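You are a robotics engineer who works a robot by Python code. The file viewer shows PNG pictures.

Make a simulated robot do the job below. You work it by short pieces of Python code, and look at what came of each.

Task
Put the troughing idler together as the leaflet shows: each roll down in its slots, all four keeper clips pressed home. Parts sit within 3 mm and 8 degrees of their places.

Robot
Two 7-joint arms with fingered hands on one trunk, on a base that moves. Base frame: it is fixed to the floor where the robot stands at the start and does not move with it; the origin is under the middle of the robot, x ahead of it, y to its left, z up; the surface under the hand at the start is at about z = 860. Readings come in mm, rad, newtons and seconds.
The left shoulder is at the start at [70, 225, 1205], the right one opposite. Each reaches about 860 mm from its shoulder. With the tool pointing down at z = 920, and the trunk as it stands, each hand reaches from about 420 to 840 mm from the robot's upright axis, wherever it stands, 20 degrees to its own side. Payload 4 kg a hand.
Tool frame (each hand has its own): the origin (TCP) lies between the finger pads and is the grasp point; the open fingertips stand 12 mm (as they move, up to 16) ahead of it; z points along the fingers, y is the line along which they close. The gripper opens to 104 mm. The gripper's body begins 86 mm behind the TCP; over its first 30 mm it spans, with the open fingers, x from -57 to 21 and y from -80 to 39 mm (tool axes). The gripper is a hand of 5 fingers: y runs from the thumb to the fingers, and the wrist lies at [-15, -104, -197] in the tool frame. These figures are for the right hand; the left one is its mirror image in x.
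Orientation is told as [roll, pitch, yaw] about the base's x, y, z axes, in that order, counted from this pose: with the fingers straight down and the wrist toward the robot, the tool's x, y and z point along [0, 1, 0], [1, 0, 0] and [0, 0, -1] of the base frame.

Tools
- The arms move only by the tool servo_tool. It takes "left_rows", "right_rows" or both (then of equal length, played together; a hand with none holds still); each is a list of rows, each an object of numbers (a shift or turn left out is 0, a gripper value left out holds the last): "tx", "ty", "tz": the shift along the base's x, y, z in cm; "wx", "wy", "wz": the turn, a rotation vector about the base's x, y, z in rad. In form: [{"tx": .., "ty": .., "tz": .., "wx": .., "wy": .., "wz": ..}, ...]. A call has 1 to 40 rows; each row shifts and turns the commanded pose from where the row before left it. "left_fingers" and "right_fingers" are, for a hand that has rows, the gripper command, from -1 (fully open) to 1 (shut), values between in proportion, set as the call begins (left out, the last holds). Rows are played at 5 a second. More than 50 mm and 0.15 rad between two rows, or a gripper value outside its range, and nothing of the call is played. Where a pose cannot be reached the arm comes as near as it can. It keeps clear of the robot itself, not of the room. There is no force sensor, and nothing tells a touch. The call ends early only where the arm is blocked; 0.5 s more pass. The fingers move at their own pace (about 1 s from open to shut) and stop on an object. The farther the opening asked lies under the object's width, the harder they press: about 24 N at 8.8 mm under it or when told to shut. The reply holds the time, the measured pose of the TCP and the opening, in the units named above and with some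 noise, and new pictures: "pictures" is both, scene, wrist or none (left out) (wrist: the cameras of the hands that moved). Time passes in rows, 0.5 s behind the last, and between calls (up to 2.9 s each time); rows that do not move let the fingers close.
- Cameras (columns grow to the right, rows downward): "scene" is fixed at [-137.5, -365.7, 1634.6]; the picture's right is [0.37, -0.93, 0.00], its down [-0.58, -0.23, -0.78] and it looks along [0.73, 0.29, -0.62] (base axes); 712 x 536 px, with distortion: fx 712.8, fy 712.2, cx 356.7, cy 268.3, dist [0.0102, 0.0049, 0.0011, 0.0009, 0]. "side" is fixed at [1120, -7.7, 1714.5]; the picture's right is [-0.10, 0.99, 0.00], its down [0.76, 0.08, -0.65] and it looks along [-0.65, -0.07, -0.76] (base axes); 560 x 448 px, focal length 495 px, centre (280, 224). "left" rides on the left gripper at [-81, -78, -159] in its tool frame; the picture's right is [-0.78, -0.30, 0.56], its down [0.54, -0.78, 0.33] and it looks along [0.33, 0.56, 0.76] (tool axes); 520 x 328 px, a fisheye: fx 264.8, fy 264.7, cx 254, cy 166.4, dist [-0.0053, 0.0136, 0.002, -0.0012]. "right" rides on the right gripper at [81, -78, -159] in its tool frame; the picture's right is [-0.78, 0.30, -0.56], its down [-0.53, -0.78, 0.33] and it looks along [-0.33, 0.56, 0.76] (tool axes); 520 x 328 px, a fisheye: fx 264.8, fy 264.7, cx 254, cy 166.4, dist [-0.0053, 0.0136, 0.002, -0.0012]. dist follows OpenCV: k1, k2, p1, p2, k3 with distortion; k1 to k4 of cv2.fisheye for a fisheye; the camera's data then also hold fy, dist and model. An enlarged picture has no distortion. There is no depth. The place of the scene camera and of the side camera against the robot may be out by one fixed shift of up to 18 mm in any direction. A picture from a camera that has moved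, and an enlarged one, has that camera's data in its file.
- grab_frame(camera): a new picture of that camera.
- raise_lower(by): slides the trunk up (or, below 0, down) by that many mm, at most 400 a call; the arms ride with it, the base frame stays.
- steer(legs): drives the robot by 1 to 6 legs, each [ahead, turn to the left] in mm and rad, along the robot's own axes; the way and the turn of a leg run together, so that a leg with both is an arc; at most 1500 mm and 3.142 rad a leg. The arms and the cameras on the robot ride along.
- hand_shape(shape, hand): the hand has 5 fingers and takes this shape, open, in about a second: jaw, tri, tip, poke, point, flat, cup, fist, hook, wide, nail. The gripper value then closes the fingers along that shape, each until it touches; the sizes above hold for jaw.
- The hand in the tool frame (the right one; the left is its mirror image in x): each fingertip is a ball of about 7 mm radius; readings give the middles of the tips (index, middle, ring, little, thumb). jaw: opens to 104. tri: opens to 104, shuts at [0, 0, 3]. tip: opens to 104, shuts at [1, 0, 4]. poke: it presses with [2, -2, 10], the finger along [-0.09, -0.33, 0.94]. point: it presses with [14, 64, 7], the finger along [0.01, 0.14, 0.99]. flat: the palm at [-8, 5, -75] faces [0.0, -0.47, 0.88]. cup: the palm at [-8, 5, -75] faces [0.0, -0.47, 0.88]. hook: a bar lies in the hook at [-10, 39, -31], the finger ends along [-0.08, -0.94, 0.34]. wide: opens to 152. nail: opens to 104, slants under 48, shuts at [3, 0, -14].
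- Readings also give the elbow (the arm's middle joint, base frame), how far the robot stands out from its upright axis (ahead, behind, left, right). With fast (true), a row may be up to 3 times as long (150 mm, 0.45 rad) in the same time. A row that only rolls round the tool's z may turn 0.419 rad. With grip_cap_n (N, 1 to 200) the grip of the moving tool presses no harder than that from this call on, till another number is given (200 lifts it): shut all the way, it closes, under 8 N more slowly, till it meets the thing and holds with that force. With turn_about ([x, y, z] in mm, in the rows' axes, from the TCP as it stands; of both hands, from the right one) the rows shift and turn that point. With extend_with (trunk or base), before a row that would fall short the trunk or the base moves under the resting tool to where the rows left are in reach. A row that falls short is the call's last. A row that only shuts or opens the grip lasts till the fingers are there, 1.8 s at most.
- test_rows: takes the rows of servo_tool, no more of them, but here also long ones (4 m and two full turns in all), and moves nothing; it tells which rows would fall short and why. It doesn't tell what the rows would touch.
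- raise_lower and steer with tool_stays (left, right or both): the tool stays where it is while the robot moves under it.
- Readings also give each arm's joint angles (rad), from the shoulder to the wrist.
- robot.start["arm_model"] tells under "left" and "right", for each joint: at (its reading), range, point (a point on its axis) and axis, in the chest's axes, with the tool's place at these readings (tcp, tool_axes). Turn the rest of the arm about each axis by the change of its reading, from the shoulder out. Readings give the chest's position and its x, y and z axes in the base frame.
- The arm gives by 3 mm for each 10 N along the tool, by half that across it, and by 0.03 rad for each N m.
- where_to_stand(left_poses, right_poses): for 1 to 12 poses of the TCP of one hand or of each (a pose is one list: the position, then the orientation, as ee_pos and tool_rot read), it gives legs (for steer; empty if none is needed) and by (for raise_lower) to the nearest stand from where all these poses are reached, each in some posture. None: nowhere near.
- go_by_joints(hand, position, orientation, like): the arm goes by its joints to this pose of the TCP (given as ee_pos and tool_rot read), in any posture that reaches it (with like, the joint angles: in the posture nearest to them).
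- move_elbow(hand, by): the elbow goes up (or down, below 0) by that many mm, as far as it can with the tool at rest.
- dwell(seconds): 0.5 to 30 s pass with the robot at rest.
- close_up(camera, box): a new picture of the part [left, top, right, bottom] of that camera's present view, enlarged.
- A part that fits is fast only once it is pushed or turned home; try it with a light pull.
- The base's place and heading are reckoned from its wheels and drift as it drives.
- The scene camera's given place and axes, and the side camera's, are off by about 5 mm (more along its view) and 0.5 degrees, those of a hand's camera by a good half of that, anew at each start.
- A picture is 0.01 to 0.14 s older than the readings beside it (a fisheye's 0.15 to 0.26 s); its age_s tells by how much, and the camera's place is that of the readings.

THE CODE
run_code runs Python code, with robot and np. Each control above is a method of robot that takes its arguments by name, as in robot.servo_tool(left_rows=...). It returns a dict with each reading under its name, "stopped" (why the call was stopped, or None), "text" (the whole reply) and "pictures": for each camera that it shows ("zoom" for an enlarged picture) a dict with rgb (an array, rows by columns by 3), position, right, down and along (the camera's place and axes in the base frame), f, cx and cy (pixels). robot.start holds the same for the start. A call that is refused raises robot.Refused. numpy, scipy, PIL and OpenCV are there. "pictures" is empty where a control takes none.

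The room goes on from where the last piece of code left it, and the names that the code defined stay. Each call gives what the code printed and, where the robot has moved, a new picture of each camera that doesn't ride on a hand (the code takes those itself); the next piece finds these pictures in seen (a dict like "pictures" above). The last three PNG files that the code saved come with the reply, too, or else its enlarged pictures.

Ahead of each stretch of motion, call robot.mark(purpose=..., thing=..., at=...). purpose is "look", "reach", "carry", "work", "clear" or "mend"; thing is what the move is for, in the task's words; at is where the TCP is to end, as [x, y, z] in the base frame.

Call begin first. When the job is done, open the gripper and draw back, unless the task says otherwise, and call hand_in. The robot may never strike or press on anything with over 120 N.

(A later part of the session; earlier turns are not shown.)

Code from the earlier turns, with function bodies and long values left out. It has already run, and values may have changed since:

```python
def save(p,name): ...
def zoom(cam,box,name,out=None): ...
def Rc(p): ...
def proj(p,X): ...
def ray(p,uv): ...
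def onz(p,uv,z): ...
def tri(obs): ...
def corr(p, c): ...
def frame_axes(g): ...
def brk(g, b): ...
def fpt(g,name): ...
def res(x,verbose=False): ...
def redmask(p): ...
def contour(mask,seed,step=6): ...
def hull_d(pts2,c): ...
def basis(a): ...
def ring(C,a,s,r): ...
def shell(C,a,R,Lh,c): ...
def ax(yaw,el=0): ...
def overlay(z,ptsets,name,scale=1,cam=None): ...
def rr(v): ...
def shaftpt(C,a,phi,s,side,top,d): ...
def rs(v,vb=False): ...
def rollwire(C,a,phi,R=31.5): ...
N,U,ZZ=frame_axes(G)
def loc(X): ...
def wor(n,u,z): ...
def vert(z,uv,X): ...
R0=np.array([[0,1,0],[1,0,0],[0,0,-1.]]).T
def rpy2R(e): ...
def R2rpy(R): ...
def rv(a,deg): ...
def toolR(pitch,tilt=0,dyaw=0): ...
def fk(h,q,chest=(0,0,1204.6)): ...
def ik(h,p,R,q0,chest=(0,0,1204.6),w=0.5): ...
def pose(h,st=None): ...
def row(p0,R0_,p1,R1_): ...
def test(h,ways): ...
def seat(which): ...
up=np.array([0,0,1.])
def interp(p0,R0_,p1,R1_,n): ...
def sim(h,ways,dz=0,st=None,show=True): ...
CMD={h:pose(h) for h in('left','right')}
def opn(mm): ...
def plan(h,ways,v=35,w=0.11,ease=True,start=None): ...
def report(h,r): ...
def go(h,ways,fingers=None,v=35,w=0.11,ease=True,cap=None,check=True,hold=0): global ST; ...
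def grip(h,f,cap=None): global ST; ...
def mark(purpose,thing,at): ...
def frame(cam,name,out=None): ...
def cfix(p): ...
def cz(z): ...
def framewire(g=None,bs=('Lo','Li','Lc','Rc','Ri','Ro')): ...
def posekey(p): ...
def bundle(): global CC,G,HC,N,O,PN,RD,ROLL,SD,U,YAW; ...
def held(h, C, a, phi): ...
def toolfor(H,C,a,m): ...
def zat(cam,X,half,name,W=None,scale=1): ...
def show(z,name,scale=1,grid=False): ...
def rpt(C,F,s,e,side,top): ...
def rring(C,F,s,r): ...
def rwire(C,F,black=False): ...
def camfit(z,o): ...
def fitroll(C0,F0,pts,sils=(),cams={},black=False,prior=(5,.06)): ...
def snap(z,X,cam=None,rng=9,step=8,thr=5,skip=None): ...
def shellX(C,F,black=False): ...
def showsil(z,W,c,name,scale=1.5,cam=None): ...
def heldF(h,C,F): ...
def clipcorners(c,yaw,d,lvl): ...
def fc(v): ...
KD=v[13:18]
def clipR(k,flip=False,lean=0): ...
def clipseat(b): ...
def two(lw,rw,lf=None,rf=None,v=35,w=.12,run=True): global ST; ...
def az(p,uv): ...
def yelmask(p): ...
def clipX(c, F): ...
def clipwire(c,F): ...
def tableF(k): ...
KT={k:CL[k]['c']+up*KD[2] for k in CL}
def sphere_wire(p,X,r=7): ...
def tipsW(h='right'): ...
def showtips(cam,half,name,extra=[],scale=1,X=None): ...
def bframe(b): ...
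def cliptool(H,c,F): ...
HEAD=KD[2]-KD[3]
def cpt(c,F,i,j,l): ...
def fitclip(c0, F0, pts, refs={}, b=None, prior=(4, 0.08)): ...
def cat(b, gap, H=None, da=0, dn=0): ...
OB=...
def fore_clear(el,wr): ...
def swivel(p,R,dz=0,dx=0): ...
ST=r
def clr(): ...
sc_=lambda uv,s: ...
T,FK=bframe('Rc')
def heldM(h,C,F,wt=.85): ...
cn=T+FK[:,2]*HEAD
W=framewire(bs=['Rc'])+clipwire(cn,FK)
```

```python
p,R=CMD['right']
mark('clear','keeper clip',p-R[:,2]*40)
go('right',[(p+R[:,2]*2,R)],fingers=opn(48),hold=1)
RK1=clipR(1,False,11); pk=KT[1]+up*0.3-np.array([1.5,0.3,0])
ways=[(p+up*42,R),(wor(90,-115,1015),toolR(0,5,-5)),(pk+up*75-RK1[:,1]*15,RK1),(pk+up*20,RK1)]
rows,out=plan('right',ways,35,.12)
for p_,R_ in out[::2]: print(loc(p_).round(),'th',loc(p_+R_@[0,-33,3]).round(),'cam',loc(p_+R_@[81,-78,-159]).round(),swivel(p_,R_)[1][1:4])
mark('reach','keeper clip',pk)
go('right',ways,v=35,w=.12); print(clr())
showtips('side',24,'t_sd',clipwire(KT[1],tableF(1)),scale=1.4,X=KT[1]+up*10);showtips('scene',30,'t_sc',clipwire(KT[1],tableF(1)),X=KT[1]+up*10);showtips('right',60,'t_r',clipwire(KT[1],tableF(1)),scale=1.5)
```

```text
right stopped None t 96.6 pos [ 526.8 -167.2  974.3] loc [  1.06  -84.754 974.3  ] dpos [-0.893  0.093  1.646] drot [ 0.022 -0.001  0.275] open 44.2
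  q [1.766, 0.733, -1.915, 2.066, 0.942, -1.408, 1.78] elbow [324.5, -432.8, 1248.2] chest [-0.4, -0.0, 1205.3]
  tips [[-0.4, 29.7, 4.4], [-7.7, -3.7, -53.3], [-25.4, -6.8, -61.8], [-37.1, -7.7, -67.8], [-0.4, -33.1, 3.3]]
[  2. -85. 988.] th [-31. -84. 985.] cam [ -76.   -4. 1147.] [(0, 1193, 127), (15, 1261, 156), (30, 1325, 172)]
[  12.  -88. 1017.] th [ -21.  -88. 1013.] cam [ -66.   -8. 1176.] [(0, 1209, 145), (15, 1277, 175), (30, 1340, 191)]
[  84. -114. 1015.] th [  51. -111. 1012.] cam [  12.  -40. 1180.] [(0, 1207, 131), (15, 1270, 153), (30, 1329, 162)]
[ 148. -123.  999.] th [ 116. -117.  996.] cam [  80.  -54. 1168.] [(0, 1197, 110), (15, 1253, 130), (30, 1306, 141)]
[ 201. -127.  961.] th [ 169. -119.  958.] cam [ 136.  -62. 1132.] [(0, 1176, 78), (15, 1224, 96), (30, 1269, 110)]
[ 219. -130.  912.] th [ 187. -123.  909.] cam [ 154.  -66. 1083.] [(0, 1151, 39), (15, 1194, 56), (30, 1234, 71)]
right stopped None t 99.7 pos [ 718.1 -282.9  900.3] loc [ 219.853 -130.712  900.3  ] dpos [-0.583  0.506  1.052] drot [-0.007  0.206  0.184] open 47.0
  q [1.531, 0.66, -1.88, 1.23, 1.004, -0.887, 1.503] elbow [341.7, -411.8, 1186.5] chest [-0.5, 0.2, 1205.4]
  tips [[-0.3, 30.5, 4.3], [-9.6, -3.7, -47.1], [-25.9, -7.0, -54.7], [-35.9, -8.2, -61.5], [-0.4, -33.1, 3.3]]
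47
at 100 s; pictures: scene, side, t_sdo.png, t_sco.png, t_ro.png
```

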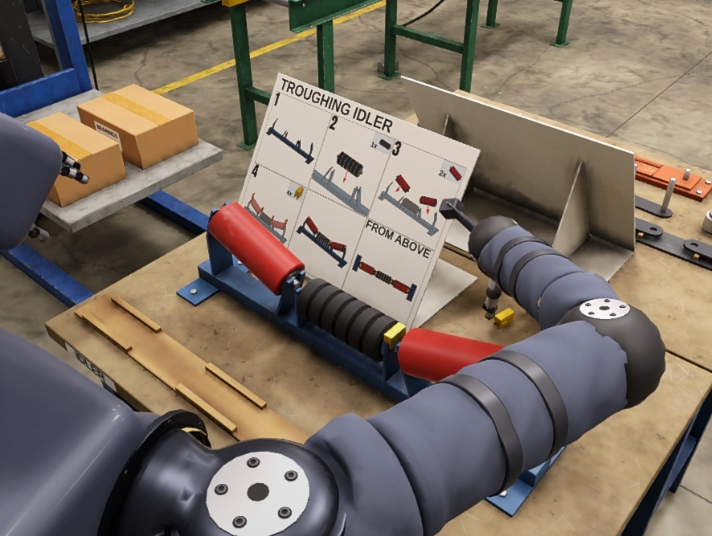

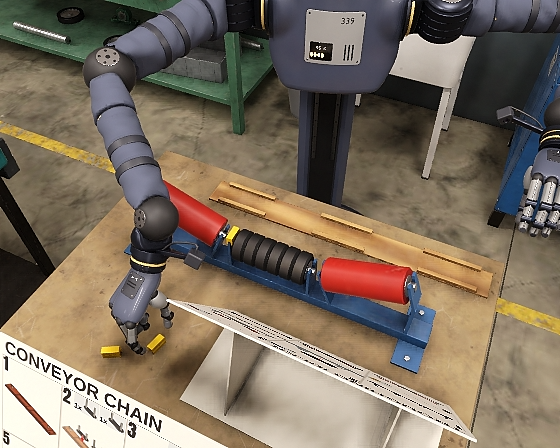

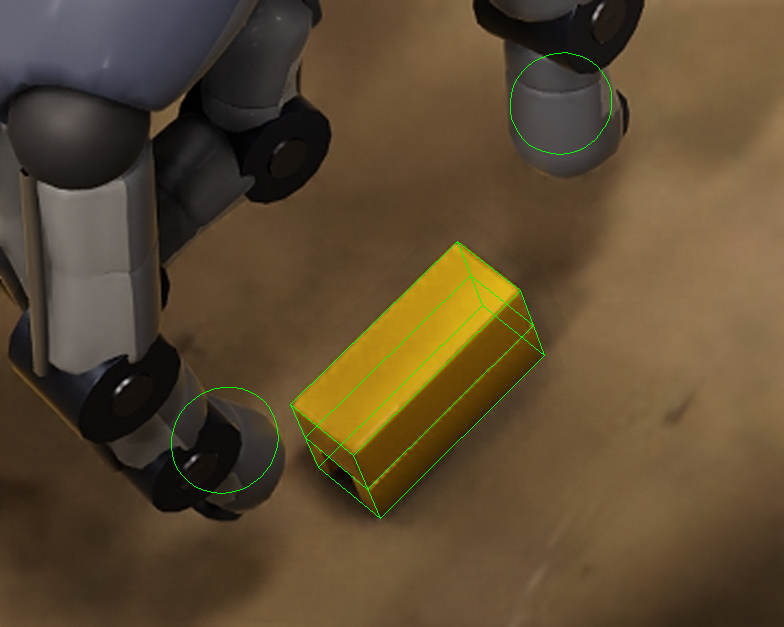

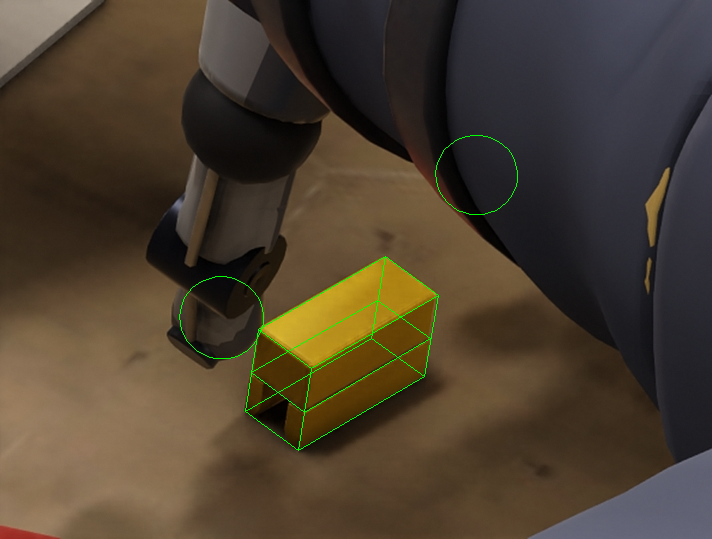

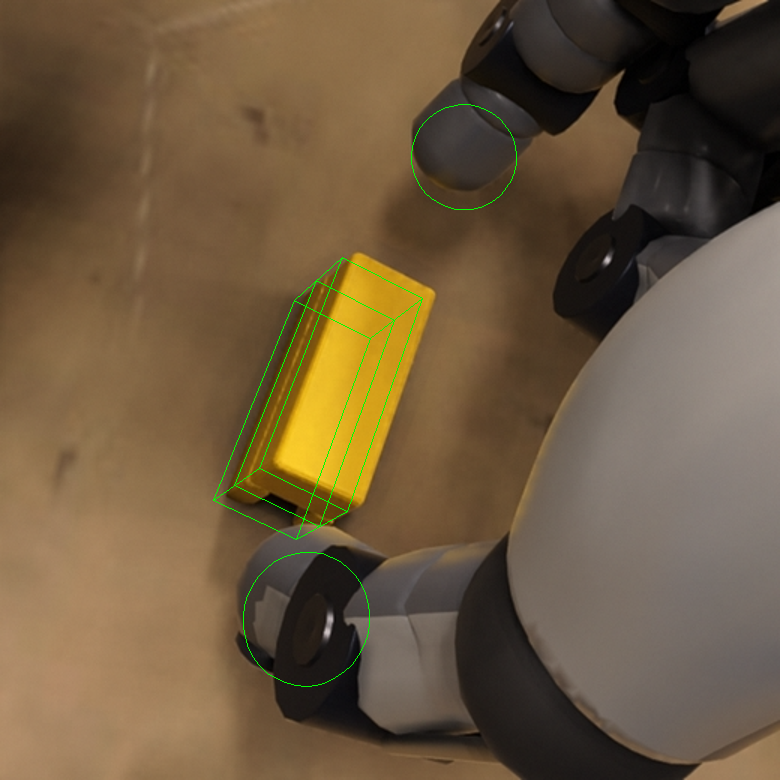

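```python
pk=pk-tableF(1)[:,1]*1.3
go('right',[(pk,RK1)],v=8,ease=False); print(clr())
grip('right',1)
showtips('side',20,'t_sd',clipwire(KT[1],tableF(1)),scale=1.4,X=KT[1]+up*5);showtips('right',55,'t_r',clipwire(KT[1],tableF(1)),scale=1.5)
```

```text
right stopped None t 100.6 pos [ 717.1 -285.5  879.9] loc [ 219.768 -133.496  879.9  ] dpos [-0.9   -0.988  0.652] drot [-0.007  0.206  0.184] open 47.0
  q [1.491, 0.651, -1.878, 1.201, 0.979, -0.855, 1.513] elbow [344.4, -411.4, 1175.5] chest [-0.4, -0.1, 1205.4]
  tips [[-0.3, 30.5, 4.3], [-9.6, -3.7, -47.1], [-25.9, -7.0, -54.7], [-35.9, -8.2, -61.5], [-0.4, -33.1, 3.3]]
31
right stopped None t 102.1 pos [ 716.9 -285.4  880.1] loc [ 219.546 -133.468  880.1  ] dpos [-1.1   -0.888  0.852] drot [-0.007  0.206  0.184] open 21.6
  q [1.491, 0.651, -1.88, 1.201, 0.979, -0.855, 1.515] elbow [344.4, -411.4, 1175.5] chest [-0.4, -0.0, 1205.4]
  tips [[1.8, 17.8, 4.1], [-8.4, -2.9, -52.4], [-24.5, -7.1, -60.3], [-35.9, -8.2, -66.6], [-0.9, -23.3, 2.8]]
at 102 s; pictures: scene, side, t_sdo.png, t_ro.png
```

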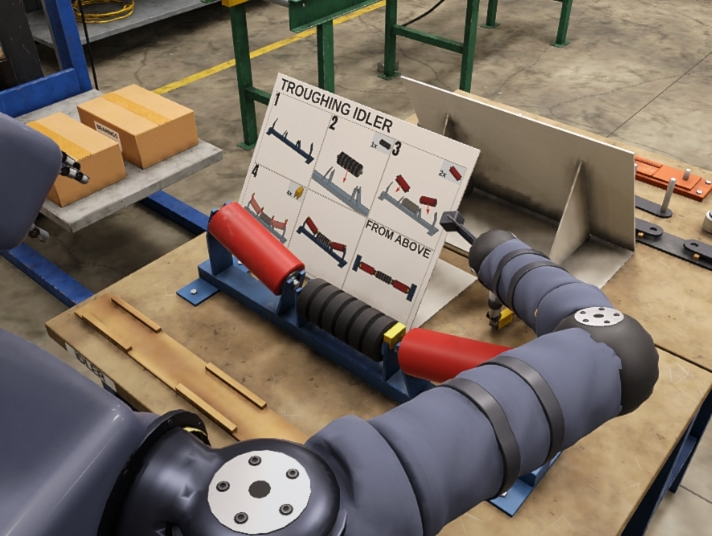

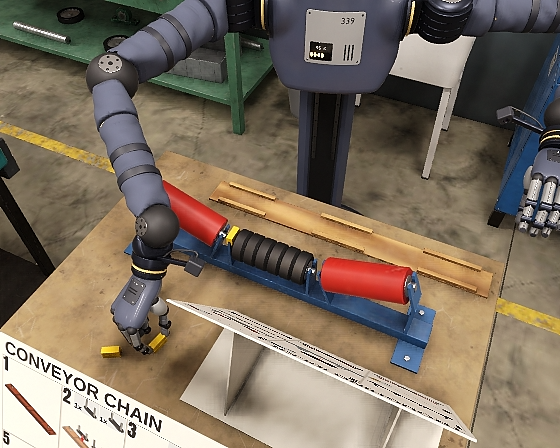

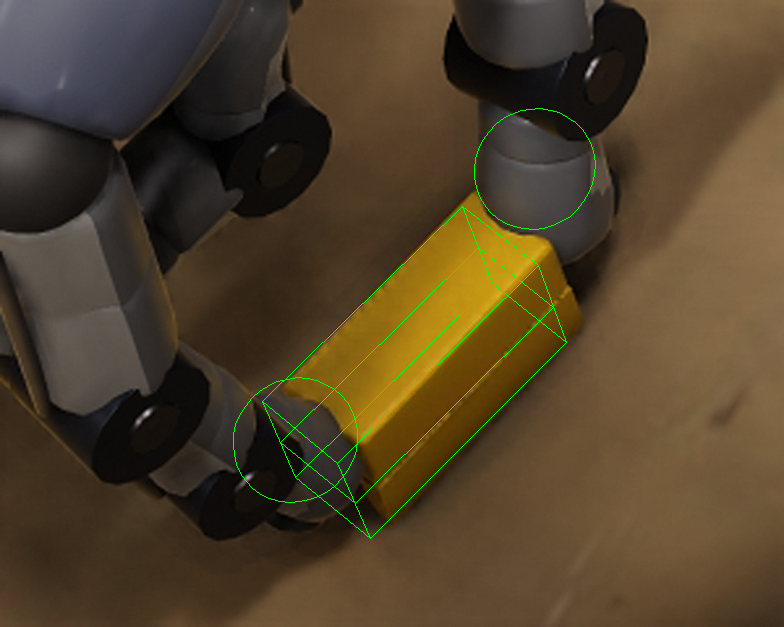

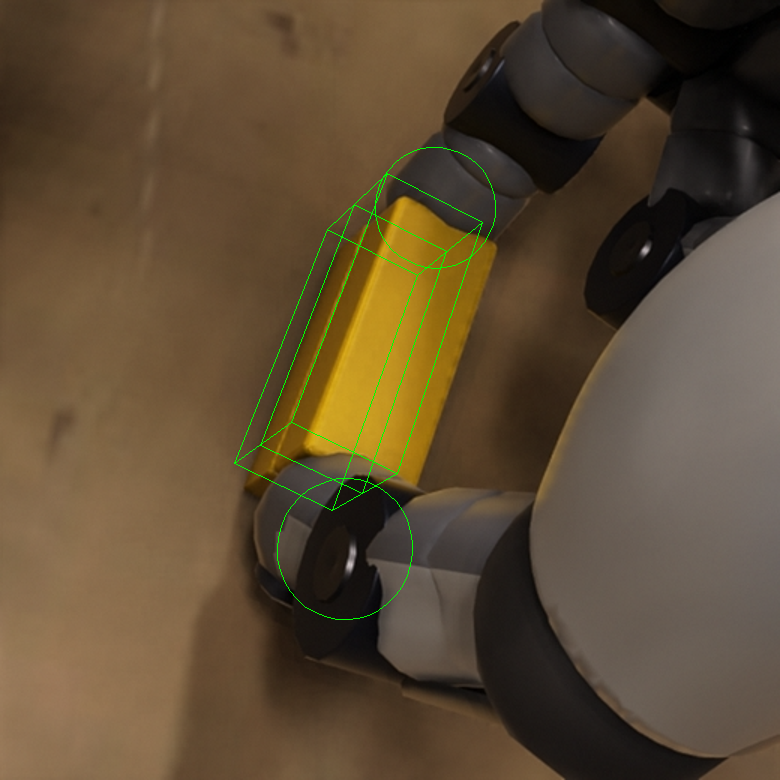

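```python
HK=(np.array([0.8,-1.0,0.2]),RK1.T@tableF(1))
T,FK=bframe('Lc'); pt,Rt=cat('Lc',8,da=2)
p,R=CMD['right']
ways=[(p+up*60-N*8,R),(wor(110,-115,1015),toolR(0,11,-8)),(wor(25,-10,1032),toolR(0,11,-2)),(pt+up*32,Rt),(pt,Rt)]
rows,out=plan('right',ways,35,.12)
for p_,R_ in out[::2]: print(loc(p_).round(),'cam',loc(p_+R_@[81,-78,-159]).round(),'clipclear',np.linalg.norm(OB-(p_+R_@[0,0,15]),axis=1).min().round())
mark('carry','keeper clip',pt)
go('right',ways,v=35,w=.12)
cn=T+FK[:,2]*(KD[2]+8)+FK[:,1]*2
zat('scene',T+FK[:,2]*12,20,'c_sc');zat('side',T+FK[:,2]*12,16,'c_sd');zat('right',T+FK[:,2]*12,42,'c_r')
```

```text
[ 220. -132.  892.] cam [ 154.  -68. 1063.] clipclear 203.0
[ 210. -132.  944.] cam [ 145.  -67. 1116.] clipclear 181.0
[ 161. -129.  990.] cam [  93.  -66. 1162.] clipclear 131.0
[ 106. -112. 1016.] cam [  35.  -53. 1188.] clipclear 84.0
[  61.  -70. 1027.] cam [ -13.  -14. 1199.] clipclear 60.0
[  25.  -11. 1032.] cam [ -51.   41. 1204.] clipclear 46.0
[   6.   64. 1028.] cam [ -72.  113. 1199.] clipclear 38.0
[   1.   84. 1004.] cam [ -77.  133. 1175.] clipclear 18.0
right stopped None t 106.0 pos [580.2  -8.4 990.5] loc [ -1.036  82.771 990.5  ] dpos [-2.43  -0.778  0.915] drot [0.02  0.054 0.052] open 20.3
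  q [1.705, 0.339, -1.808, 1.735, 0.981, -1.337, 1.929] elbow [384.9, -313.6, 1243.2] chest [-0.6, -0.0, 1205.6]
  tips [[0.6, 16.9, 4.2], [-8.7, -2.3, -57.4], [-26.0, -5.1, -65.3], [-36.3, -5.0, -70.9], [0.0, -23.0, 2.6]]
at 106 s; pictures: scene, side, c_sc.png, c_sd.png, c_r.png
```

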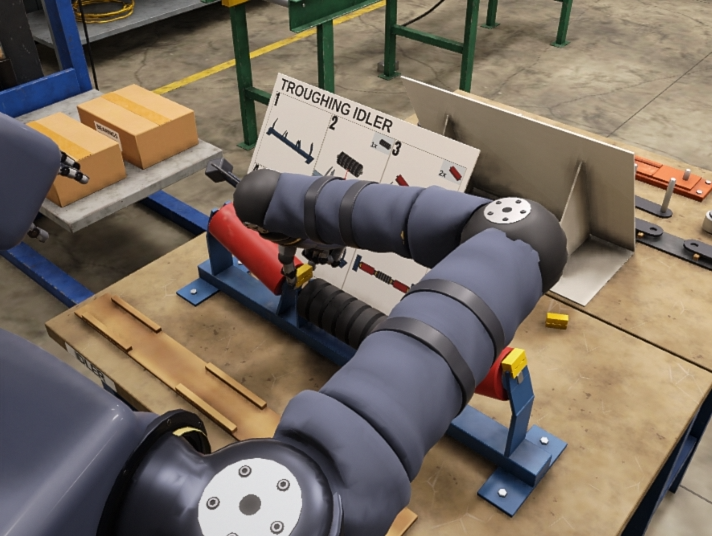

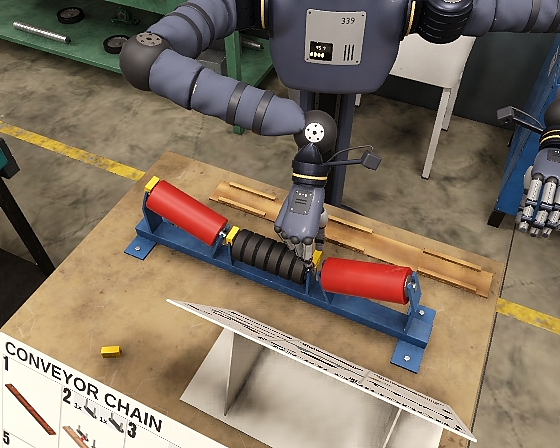

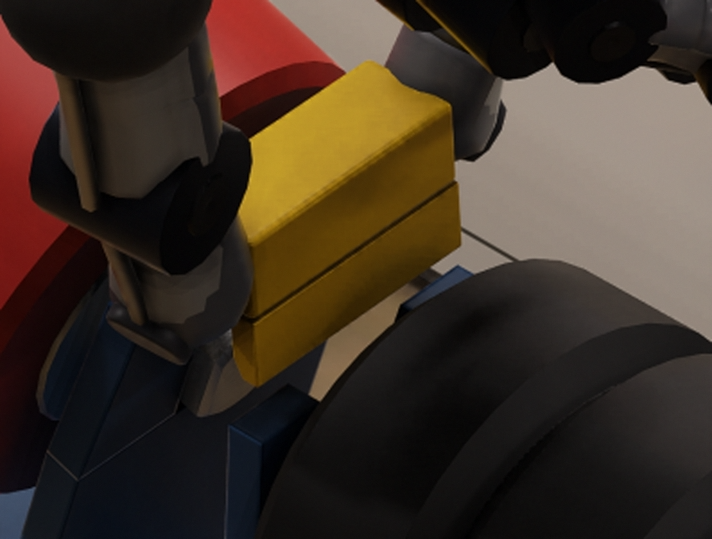

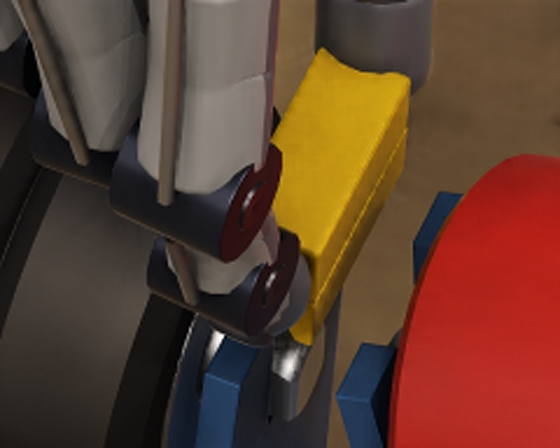

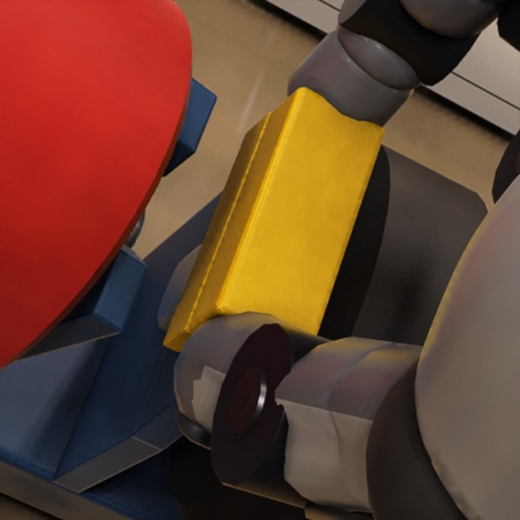

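```python
pts=[('c_sc',-1,-1,'t',(251,244)),('c_sc',-1,-1,'m',(253,320)),('c_sc',-1,-1,'b',(258,388)),('c_sc',1,-1,'b',(461,245)),('c_sc',1,-1,'m',(457,181)),('c_sc',1,-1,'t',(451,104)),('c_sc',1,1,'t',(368,60)),
('c_sd',-1,1,'t',(410,77)),('c_sd',-1,1,'m',(408,129)),('c_sd',-1,1,'b',(404,170)),('c_sd',1,1,'t',(316,253)),('c_sd',1,1,'m',(313,305)),('c_sd',1,1,'b',(311,346)),('c_sd',-1,-1,'t',(323,48)),
('c_r',1,1,'t',(303,86)),('c_r',1,1,'m',(271,110)),('c_r',1,1,'b',(246,133)),('c_r',-1,1,'b',(163,343)),('c_r',-1,1,'m',(186,332)),('c_r',-1,1,'t',(218,307)),('c_r',1,-1,'t',(384,127))]
cm,Fc,cs=fitclip(cn,FK,pts,{'c_r':dict(Li_f_to_r=(217,98),Li_n_to_r=(119,332),Li_n_to_l=(93,314))},'Lc')
print(FK.T@(pose('right')[0]-CMD['right'][0]), FK.T@(fk('right',ST['right_joint angles'],ST['chest position'])[0]-CMD['right'][0]))
HK=heldM('right',cm,Fc,.6); print(HK[0])
```

```text
cost 11.0 60 shift(n,a,h) [-2.116  1.821  0.323] turn(n,a,h) [ 0.694 -0.295 -0.145] camoff [-0.185  2.906 -1.267]
 leg-bottom line vs bracket tips (n,a,h): [array([-17.845,   4.096,   8.243]), array([13.812,  4.015,  8.406])]  top [-2.116  3.821 27.657]
[-2.036 -1.538  0.915] [-2.383 -0.745  0.633]
[ 3.037 -1.816  0.779]
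at 106 s; pictures: none, as the robot has not moved
```

```python
mark('carry','keeper clip',cat('Lc',1.5)[0])
go('right',[cat('Lc',4.5,da=0.3),cat('Lc',1.5)],v=2,w=.025,ease=False)
cn=T+FK[:,2]*(KD[2]+1.5)
zat('scene',T+FK[:,2]*8,18,'c_sc');zat('side',T+FK[:,2]*8,14,'c_sd');zat('right',T+FK[:,2]*8,40,'c_r')
```

```text
right stopped None t 107.2 pos [580.6 -11.3 982.9] loc [  0.3    80.167 982.9  ] dpos [-1.387  0.652 -0.355] drot [-0.034 -0.12  -0.034] open 20.3
  q [1.696, 0.342, -1.815, 1.735, 0.974, -1.339, 1.923] elbow [385.2, -316.2, 1240.1] chest [-0.4, 0.1, 1205.6]
  tips [[-0.4, 17.9, 3.7], [-8.7, -2.3, -57.4], [-26.0, -5.1, -65.3], [-36.3, -5.0, -70.9], [0.0, -23.0, 2.6]]
at 107 s; pictures: scene, side, c_sc.png, c_sd.png, c_r.png
```

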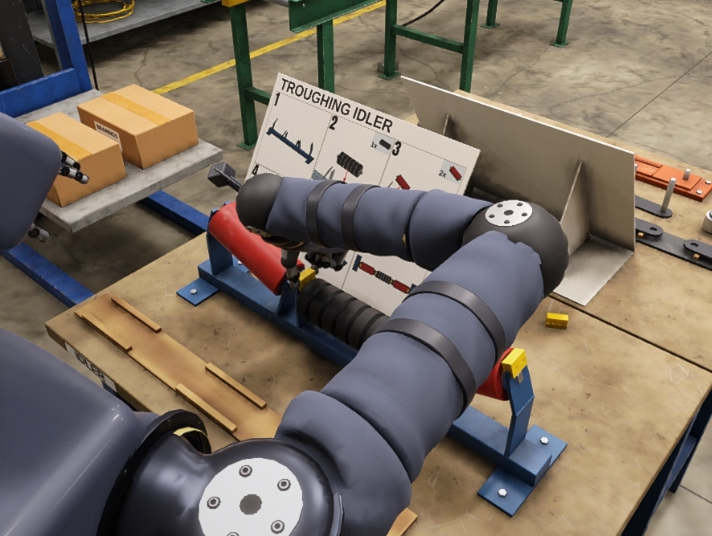

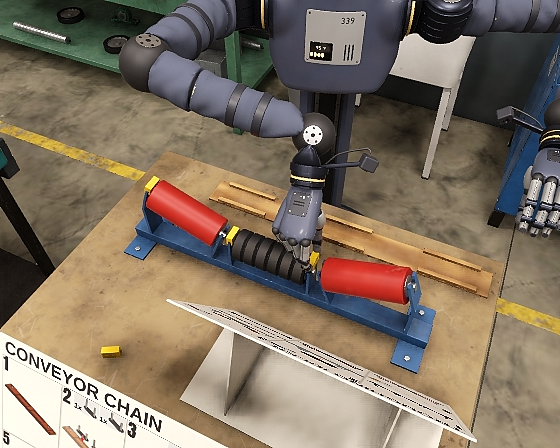

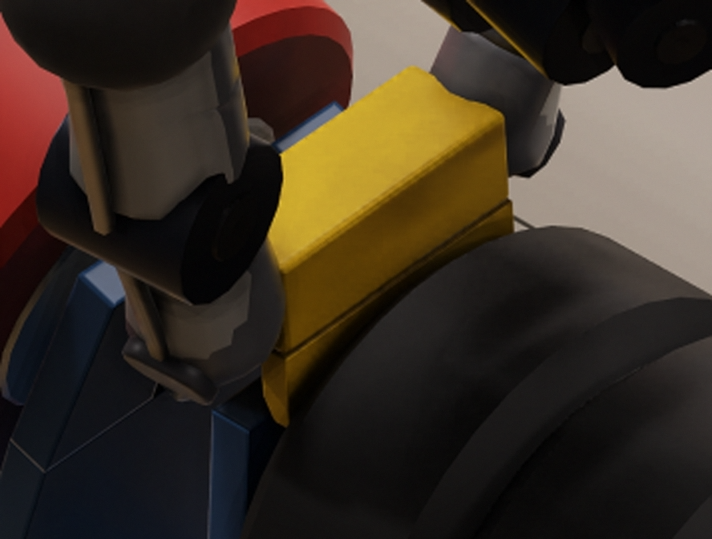

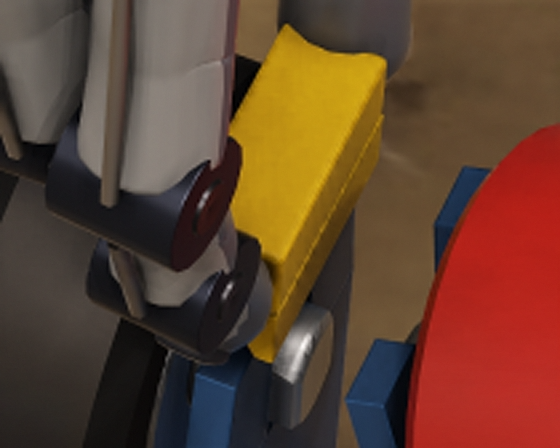

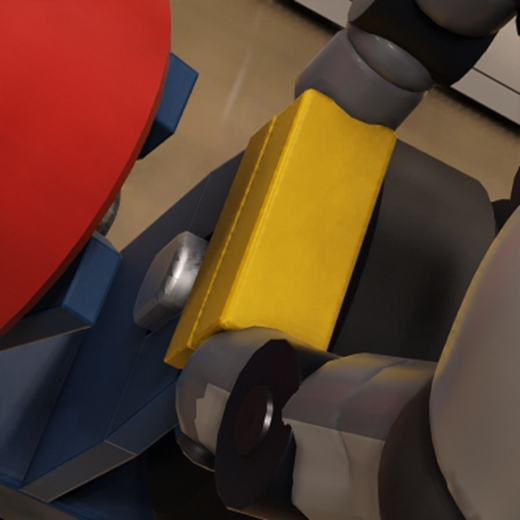

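```python
pts=[('c_sc',-1,-1,'t',(283,269)),('c_sc',-1,-1,'m',(285,353)),('c_sc',-1,-1,'b',(289,430)),('c_sc',1,-1,'m',(510,200)),('c_sc',1,-1,'t',(504,115)),('c_sc',1,1,'t',(412,66)),
('c_sd',-1,1,'t',(386,59)),('c_sd',-1,1,'m',(384,115)),('c_sd',-1,1,'b',(379,160)),('c_sd',1,1,'t',(279,259)),('c_sd',1,1,'m',(275,317)),('c_sd',1,1,'b',(273,364)),('c_sd',-1,-1,'t',(286,24)),
('c_r',1,1,'t',(310,88)),('c_r',1,1,'m',(277,115)),('c_r',1,1,'b',(250,138)),('c_r',-1,1,'b',(163,361)),('c_r',-1,1,'m',(186,347)),('c_r',-1,1,'t',(222,322)),('c_r',1,-1,'t',(396,132))]
cm,Fc,cs=fitclip(cn,FK,pts,{'c_r':dict(Li_f_to_r=(199,73),Li_n_to_r=(91,326),Li_n_to_l=(63,308))},'Lc')
print(FK.T@(pose('right')[0]-CMD['right'][0]), FK.T@(fk('right',ST['right_joint angles'],ST['chest position'])[0]-CMD['right'][0]))
```

```text
big c_sd 1 1 t [0.7 2.2]
cost 9.3 58 shift(n,a,h) [-1.103 -0.843  1.165] turn(n,a,h) [ 0.246  0.218 -0.067] camoff [-0.172 -0.078 -0.912]
 leg-bottom line vs bracket tips (n,a,h): [array([-17.005,  -0.742,   2.725]), array([14.652, -0.779,  2.605])]  top [-1.103 -0.843 21.999]
[-1.525  0.157 -0.355] [-2.219 -0.23   0.481]
at 107 s; pictures: none, as the robot has not moved
```

```python
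mark('work','keeper clip',cat('Lc',-9)[0])
kw=dict(da=0.75,dn=0.9)
go('right',[cat('Lc',0.5,**kw),cat('Lc',-3.8,**kw)],v=1.2,ease=False)
cn=T+FK[:,2]*(KD[2]-2.6); W=framewire(bs=['Lc'])+clipwire(cn,FK)
print(FK.T@(pose('right')[0]-CMD['right'][0]))
zat('scene',T+FK[:,2]*4,18,'c_sc',W);zat('side',T+FK[:,2]*4,14,'c_sd',W)
```

```text
right stopped None t 108.6 pos [583.5 -10.8 978.6] loc [  2.872  81.597 978.6  ] dpos [0.416 0.742 0.645] drot [-0.034 -0.12  -0.034] open 20.3
  q [1.707, 0.337, -1.836, 1.726, 0.979, -1.319, 1.93] elbow [385.9, -316.3, 1239.8] chest [-0.3, 1.1, 1203.4]
  tips [[-0.4, 17.9, 3.7], [-8.7, -2.3, -57.4], [-26.0, -5.1, -65.3], [-36.3, -5.0, -70.9], [0.0, -23.0, 2.6]]
[0.147 0.838 0.645]
at 109 s; pictures: scene, side, c_sco.png, c_sdo.png
```

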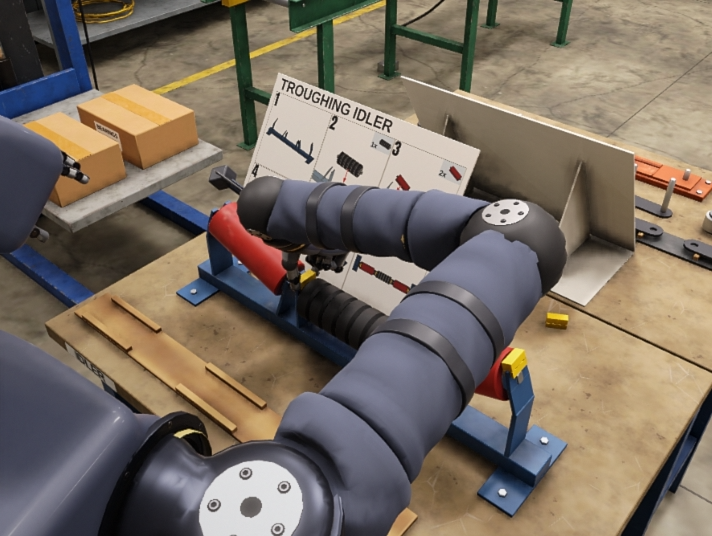

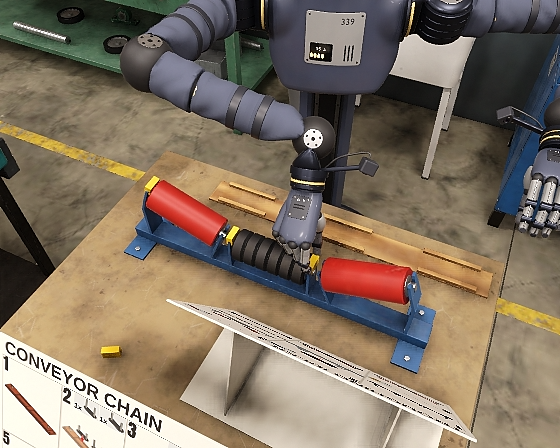

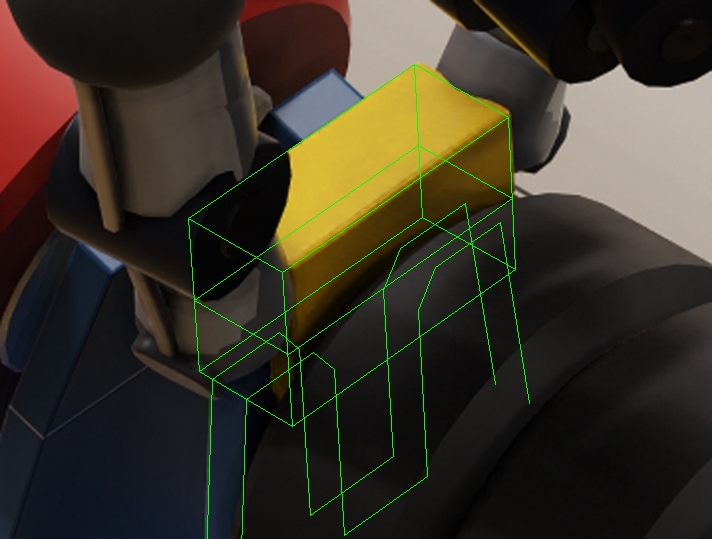

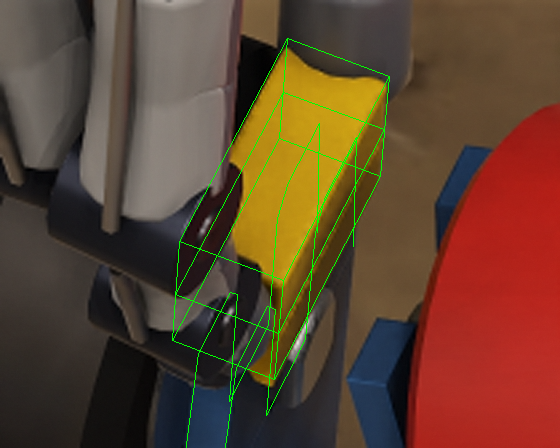

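```python
kw=dict(da=0.7,dn=0.0)
go('right',[cat('Lc',-6,**kw),cat('Lc',-17.5,**kw)],v=2.2,ease=False)
cn=T+FK[:,2]*HEAD; W=framewire(bs=['Lc'])+clipwire(cn,FK)
dd=FK.T@(pose('right')[0]-CMD['right'][0]); print(dd)
zat('scene',T+FK[:,2]*2,18,'c_sc',W);zat('side',T+FK[:,2]*2,14,'c_sd',W)
```

```text
right stopped None t 110.2 pos [582.1 -11.9 971.4] loc [  1.914  80.096 971.4  ] dpos [-0.118 -0.608  7.145] drot [ 0.177 -0.558 -0.091] open 20.7
  q [1.689, 0.339, -1.841, 1.73, 0.955, -1.314, 1.944] elbow [386.8, -317.1, 1235.7] chest [-0.7, -0.4, 1204.1]
  tips [[-0.4, 17.9, 3.7], [-8.7, -2.3, -57.4], [-26.0, -5.1, -65.3], [-36.3, -5.0, -70.9], [0.1, -21.4, 2.5]]
[ 0.089 -0.613  7.145]
at 110 s; pictures: scene, side, c_sco.png, c_sdo.png
```

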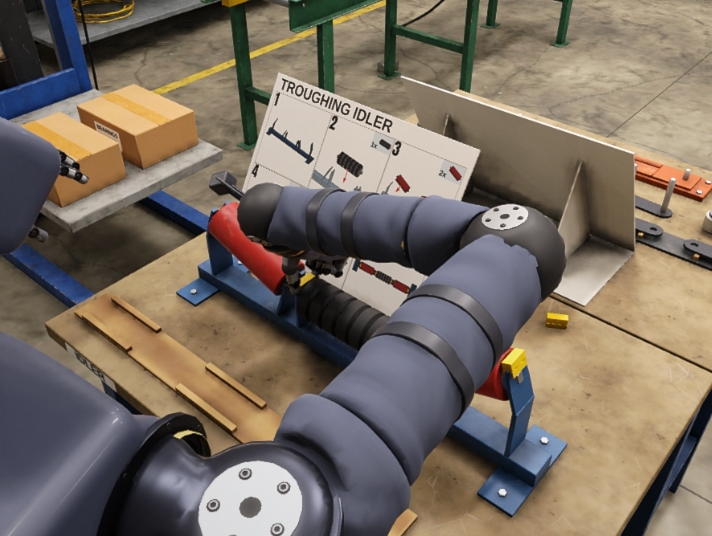

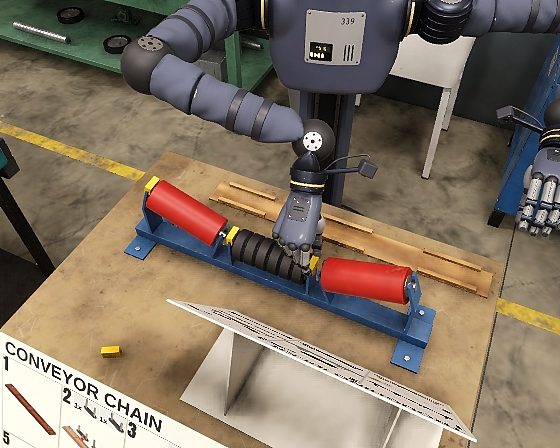

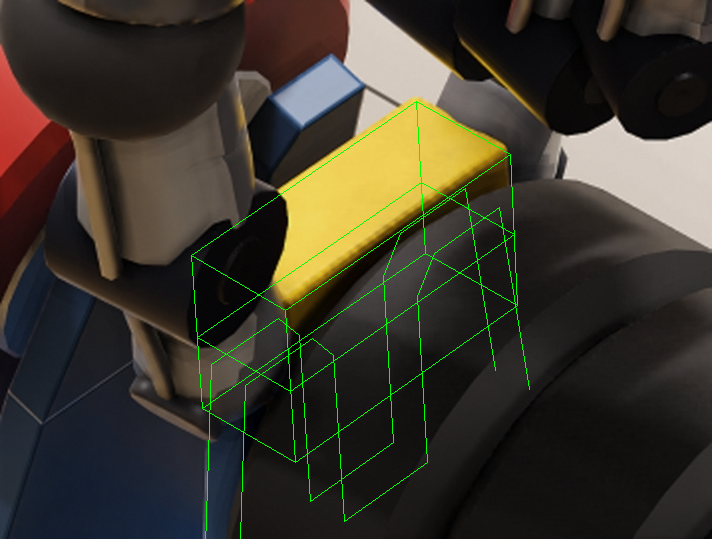

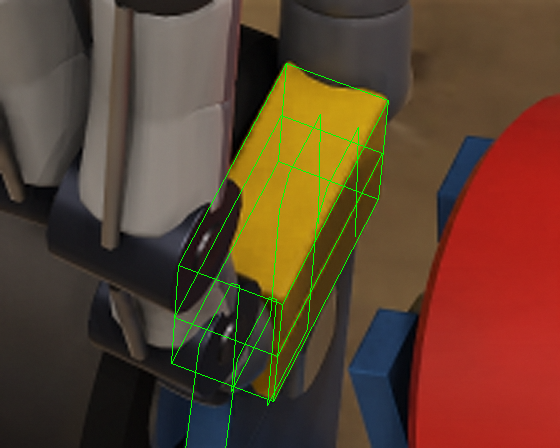

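```python
go('right',[cat('Lc',-17.5+dd[2]+2.7,**kw)],v=4,ease=False)
print(FK.T@(pose('right')[0]-CMD['right'][0]))
zat('scene',T+FK[:,2]*2,18,'c_sc2',W);zat('side',T+FK[:,2]*2,14,'c_sd2',W)
RK2=clipR(2,False,14); pk=KT[2]+up*0.3-np.array([2.3,0.9,-0.6])-tableF(2)[:,1]*0.8
p,R=CMD['right']
ways=[(p+up*45,R),(wor(40,-40,1035),toolR(0,11,-10)),(wor(150,-165,1015),rv([0,0,1],-58)@rv([1,0,0],13)@R0),(pk+up*70-N*15,RK2),(pk+up*20,RK2)]
rows,out=plan('right',ways+[(pk,RK2)],35,.12); print(robot.test_rows(right_rows=rows)['text'])
for p_,R_ in out[::2]: print(loc(p_).round(),'idx',loc(p_+R_@[0,50,-30]).round(),'cam',loc(p_+R_@[81,-78,-159]).round(),swivel(p_,R_))
```

```text
right stopped None t 111.1 pos [582.9 -11.  973.6] loc [  2.372  81.21  973.6  ] dpos [ 0.682  0.292 -0.5  ] drot [-0.015 -0.066 -0.091] open 20.5
  q [1.693, 0.339, -1.834, 1.73, 0.967, -1.323, 1.936] elbow [387.1, -315.6, 1238.1] chest [0.3, 0.4, 1202.9]
  tips [[-0.4, 17.9, 3.7], [-8.7, -2.3, -57.4], [-26.0, -5.1, -65.3], [-36.3, -5.0, -70.9], [0.1, -21.4, 2.5]]
[ 0.547  0.5   -0.5  ]
every row is in reach
right fingertips at the last pose, as now bent (base frame): [[744.0, -380.0, 877.0], [718.0, -365.0, 935.0], [699.0, -366.0, 938.0], [686.0, -367.0, 940.0], [736.0, -341.0, 878.0]]
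[  2.  81. 989.] idx [  52.   75. 1018.] cam [ -75.  132. 1160.] (447, [(-15, 1132, 66), (0, 1191, 114), (15, 1251, 165), (30, 1306, 185), (45, 1354, 185)])
[   4.   72. 1025.] idx [  54.   67. 1054.] cam [ -72.  124. 1196.] (442, [(-15, 1150, 80), (0, 1210, 132), (15, 1270, 185), (30, 1326, 218), (45, 1374, 218)])
[  27.    1. 1034.] idx [  76.  -10. 1063.] cam [ -45.   58. 1205.] (414, [(-15, 1152, 97), (0, 1215, 142), (15, 1278, 185), (30, 1337, 219), (45, 1388, 219)])
[  53.  -67. 1034.] idx [ 100.  -85. 1064.] cam [ -12.   -1. 1206.] (402, [(-15, 1150, 109), (0, 1215, 145), (15, 1279, 177), (30, 1339, 196), (45, 1391, 196)])
[  97. -122. 1027.] idx [ 139. -149. 1057.] cam [  46.  -47. 1200.] (423, [(-15, 1148, 106), (0, 1211, 135), (15, 1273, 159), (30, 1331, 171), (45, 1381, 171)])
[ 147. -163. 1016.] idx [ 182. -199. 1045.] cam [ 112.  -81. 1189.] (463, [(-15, 1147, 95), (0, 1204, 121), (15, 1261, 142), (30, 1315, 154), (45, 1361, 154)])
[ 205. -188.  991.] idx [ 230. -232. 1020.] cam [ 189. -101. 1164.] (525, [(-15, 1143, 74), (0, 1191, 100), (15, 1238, 120), (30, 1282, 136), (45, 1321, 146)])
[ 254. -198.  948.] idx [ 272. -245.  977.] cam [ 249. -110. 1122.] (583, [(-15, 1134, 48), (0, 1168, 68), (15, 1203, 87), (30, 1235, 104), (45, 1262, 118)])
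[ 268. -198.  892.] idx [ 286. -245.  921.] cam [ 263. -110. 1065.] (606, [(-15, 1113, 15), (0, 1139, 30), (15, 1166, 46), (30, 1191, 61), (45, 1212, 74)])
at 111 s; pictures: scene, side, c_sc2o.png, c_sd2o.png
```

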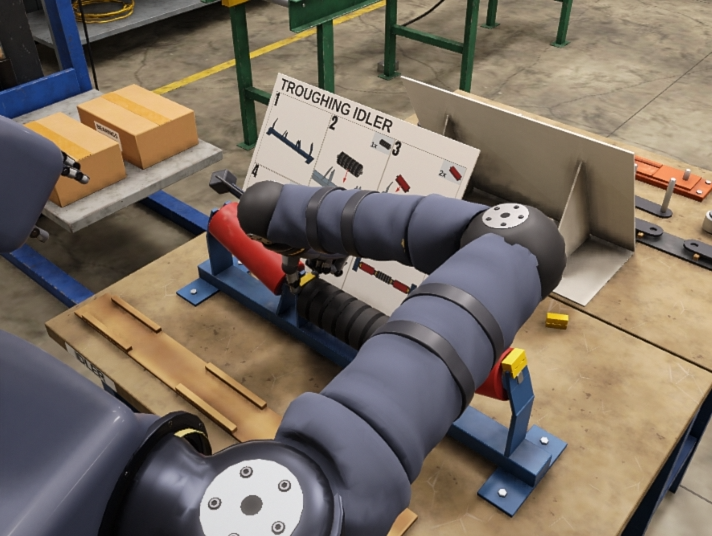

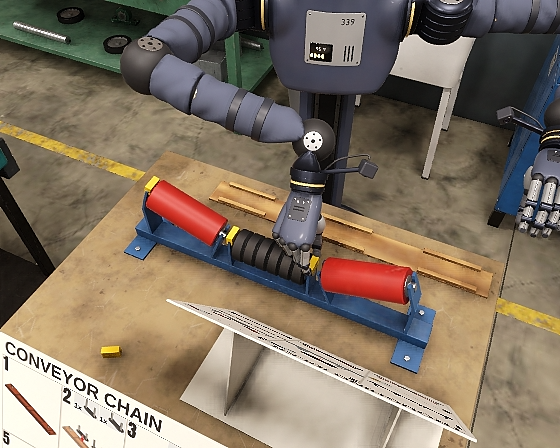

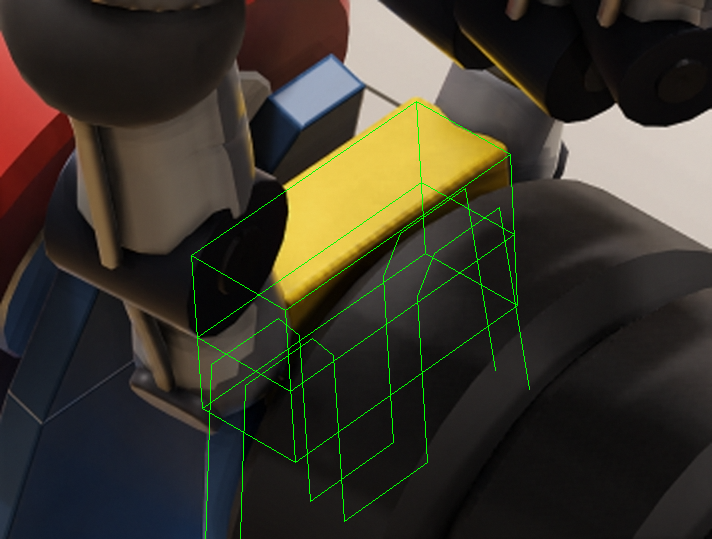

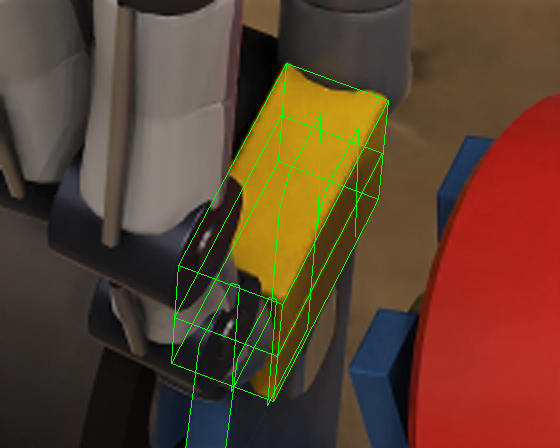

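```python
mark('clear','keeper clip',p+up*45)
go('right',[(p-up*1.5,R)],fingers=opn(48),hold=1)
mark('reach','keeper clip',pk)
go('right',ways,v=35,w=.12); print(clr())
showtips('side',24,'t_sd',clipwire(KT[2],tableF(2)),scale=1.4,X=KT[2]+up*10);showtips('scene',30,'t_sc',clipwire(KT[2],tableF(2)),X=KT[2]+up*10);showtips('right',60,'t_r',clipwire(KT[2],tableF(2)),scale=1.5)
```

```text
right stopped None t 112.0 pos [582.9 -10.9 973.5] loc [  2.339  81.304 973.5  ] dpos [0.682 0.392 0.9  ] drot [-0.034 -0.12  -0.091] open 34.7
  q [1.691, 0.337, -1.834, 1.728, 0.965, -1.321, 1.936] elbow [386.1, -313.9, 1235.1] chest [-0.1, 0.8, 1202.3]
  tips [[0.2, 26.5, 4.2], [-7.5, -2.5, -56.1], [-25.6, -5.8, -64.4], [-36.6, -5.8, -70.3], [0.1, -28.6, 2.9]]
right stopped None t 116.1 pos [ 739.5 -361.5  899. ] loc [ 266.032 -197.819  899.   ] dpos [-1.401  0.619 -0.848] drot [0.155 0.108 0.015] open 47.4
  q [1.489, 0.457, -1.873, 0.822, 1.033, -1.248, 2.04] elbow [373.9, -357.3, 1175.3] chest [-0.6, 0.0, 1205.8]
  tips [[0.0, 30.7, 5.1], [-8.3, -3.6, -47.6], [-25.4, -7.4, -55.6], [-35.5, -8.3, -62.4], [0.1, -32.8, 2.5]]
53
at 116 s; pictures: scene, side, t_sdo.png, t_sco.png, t_ro.png
```

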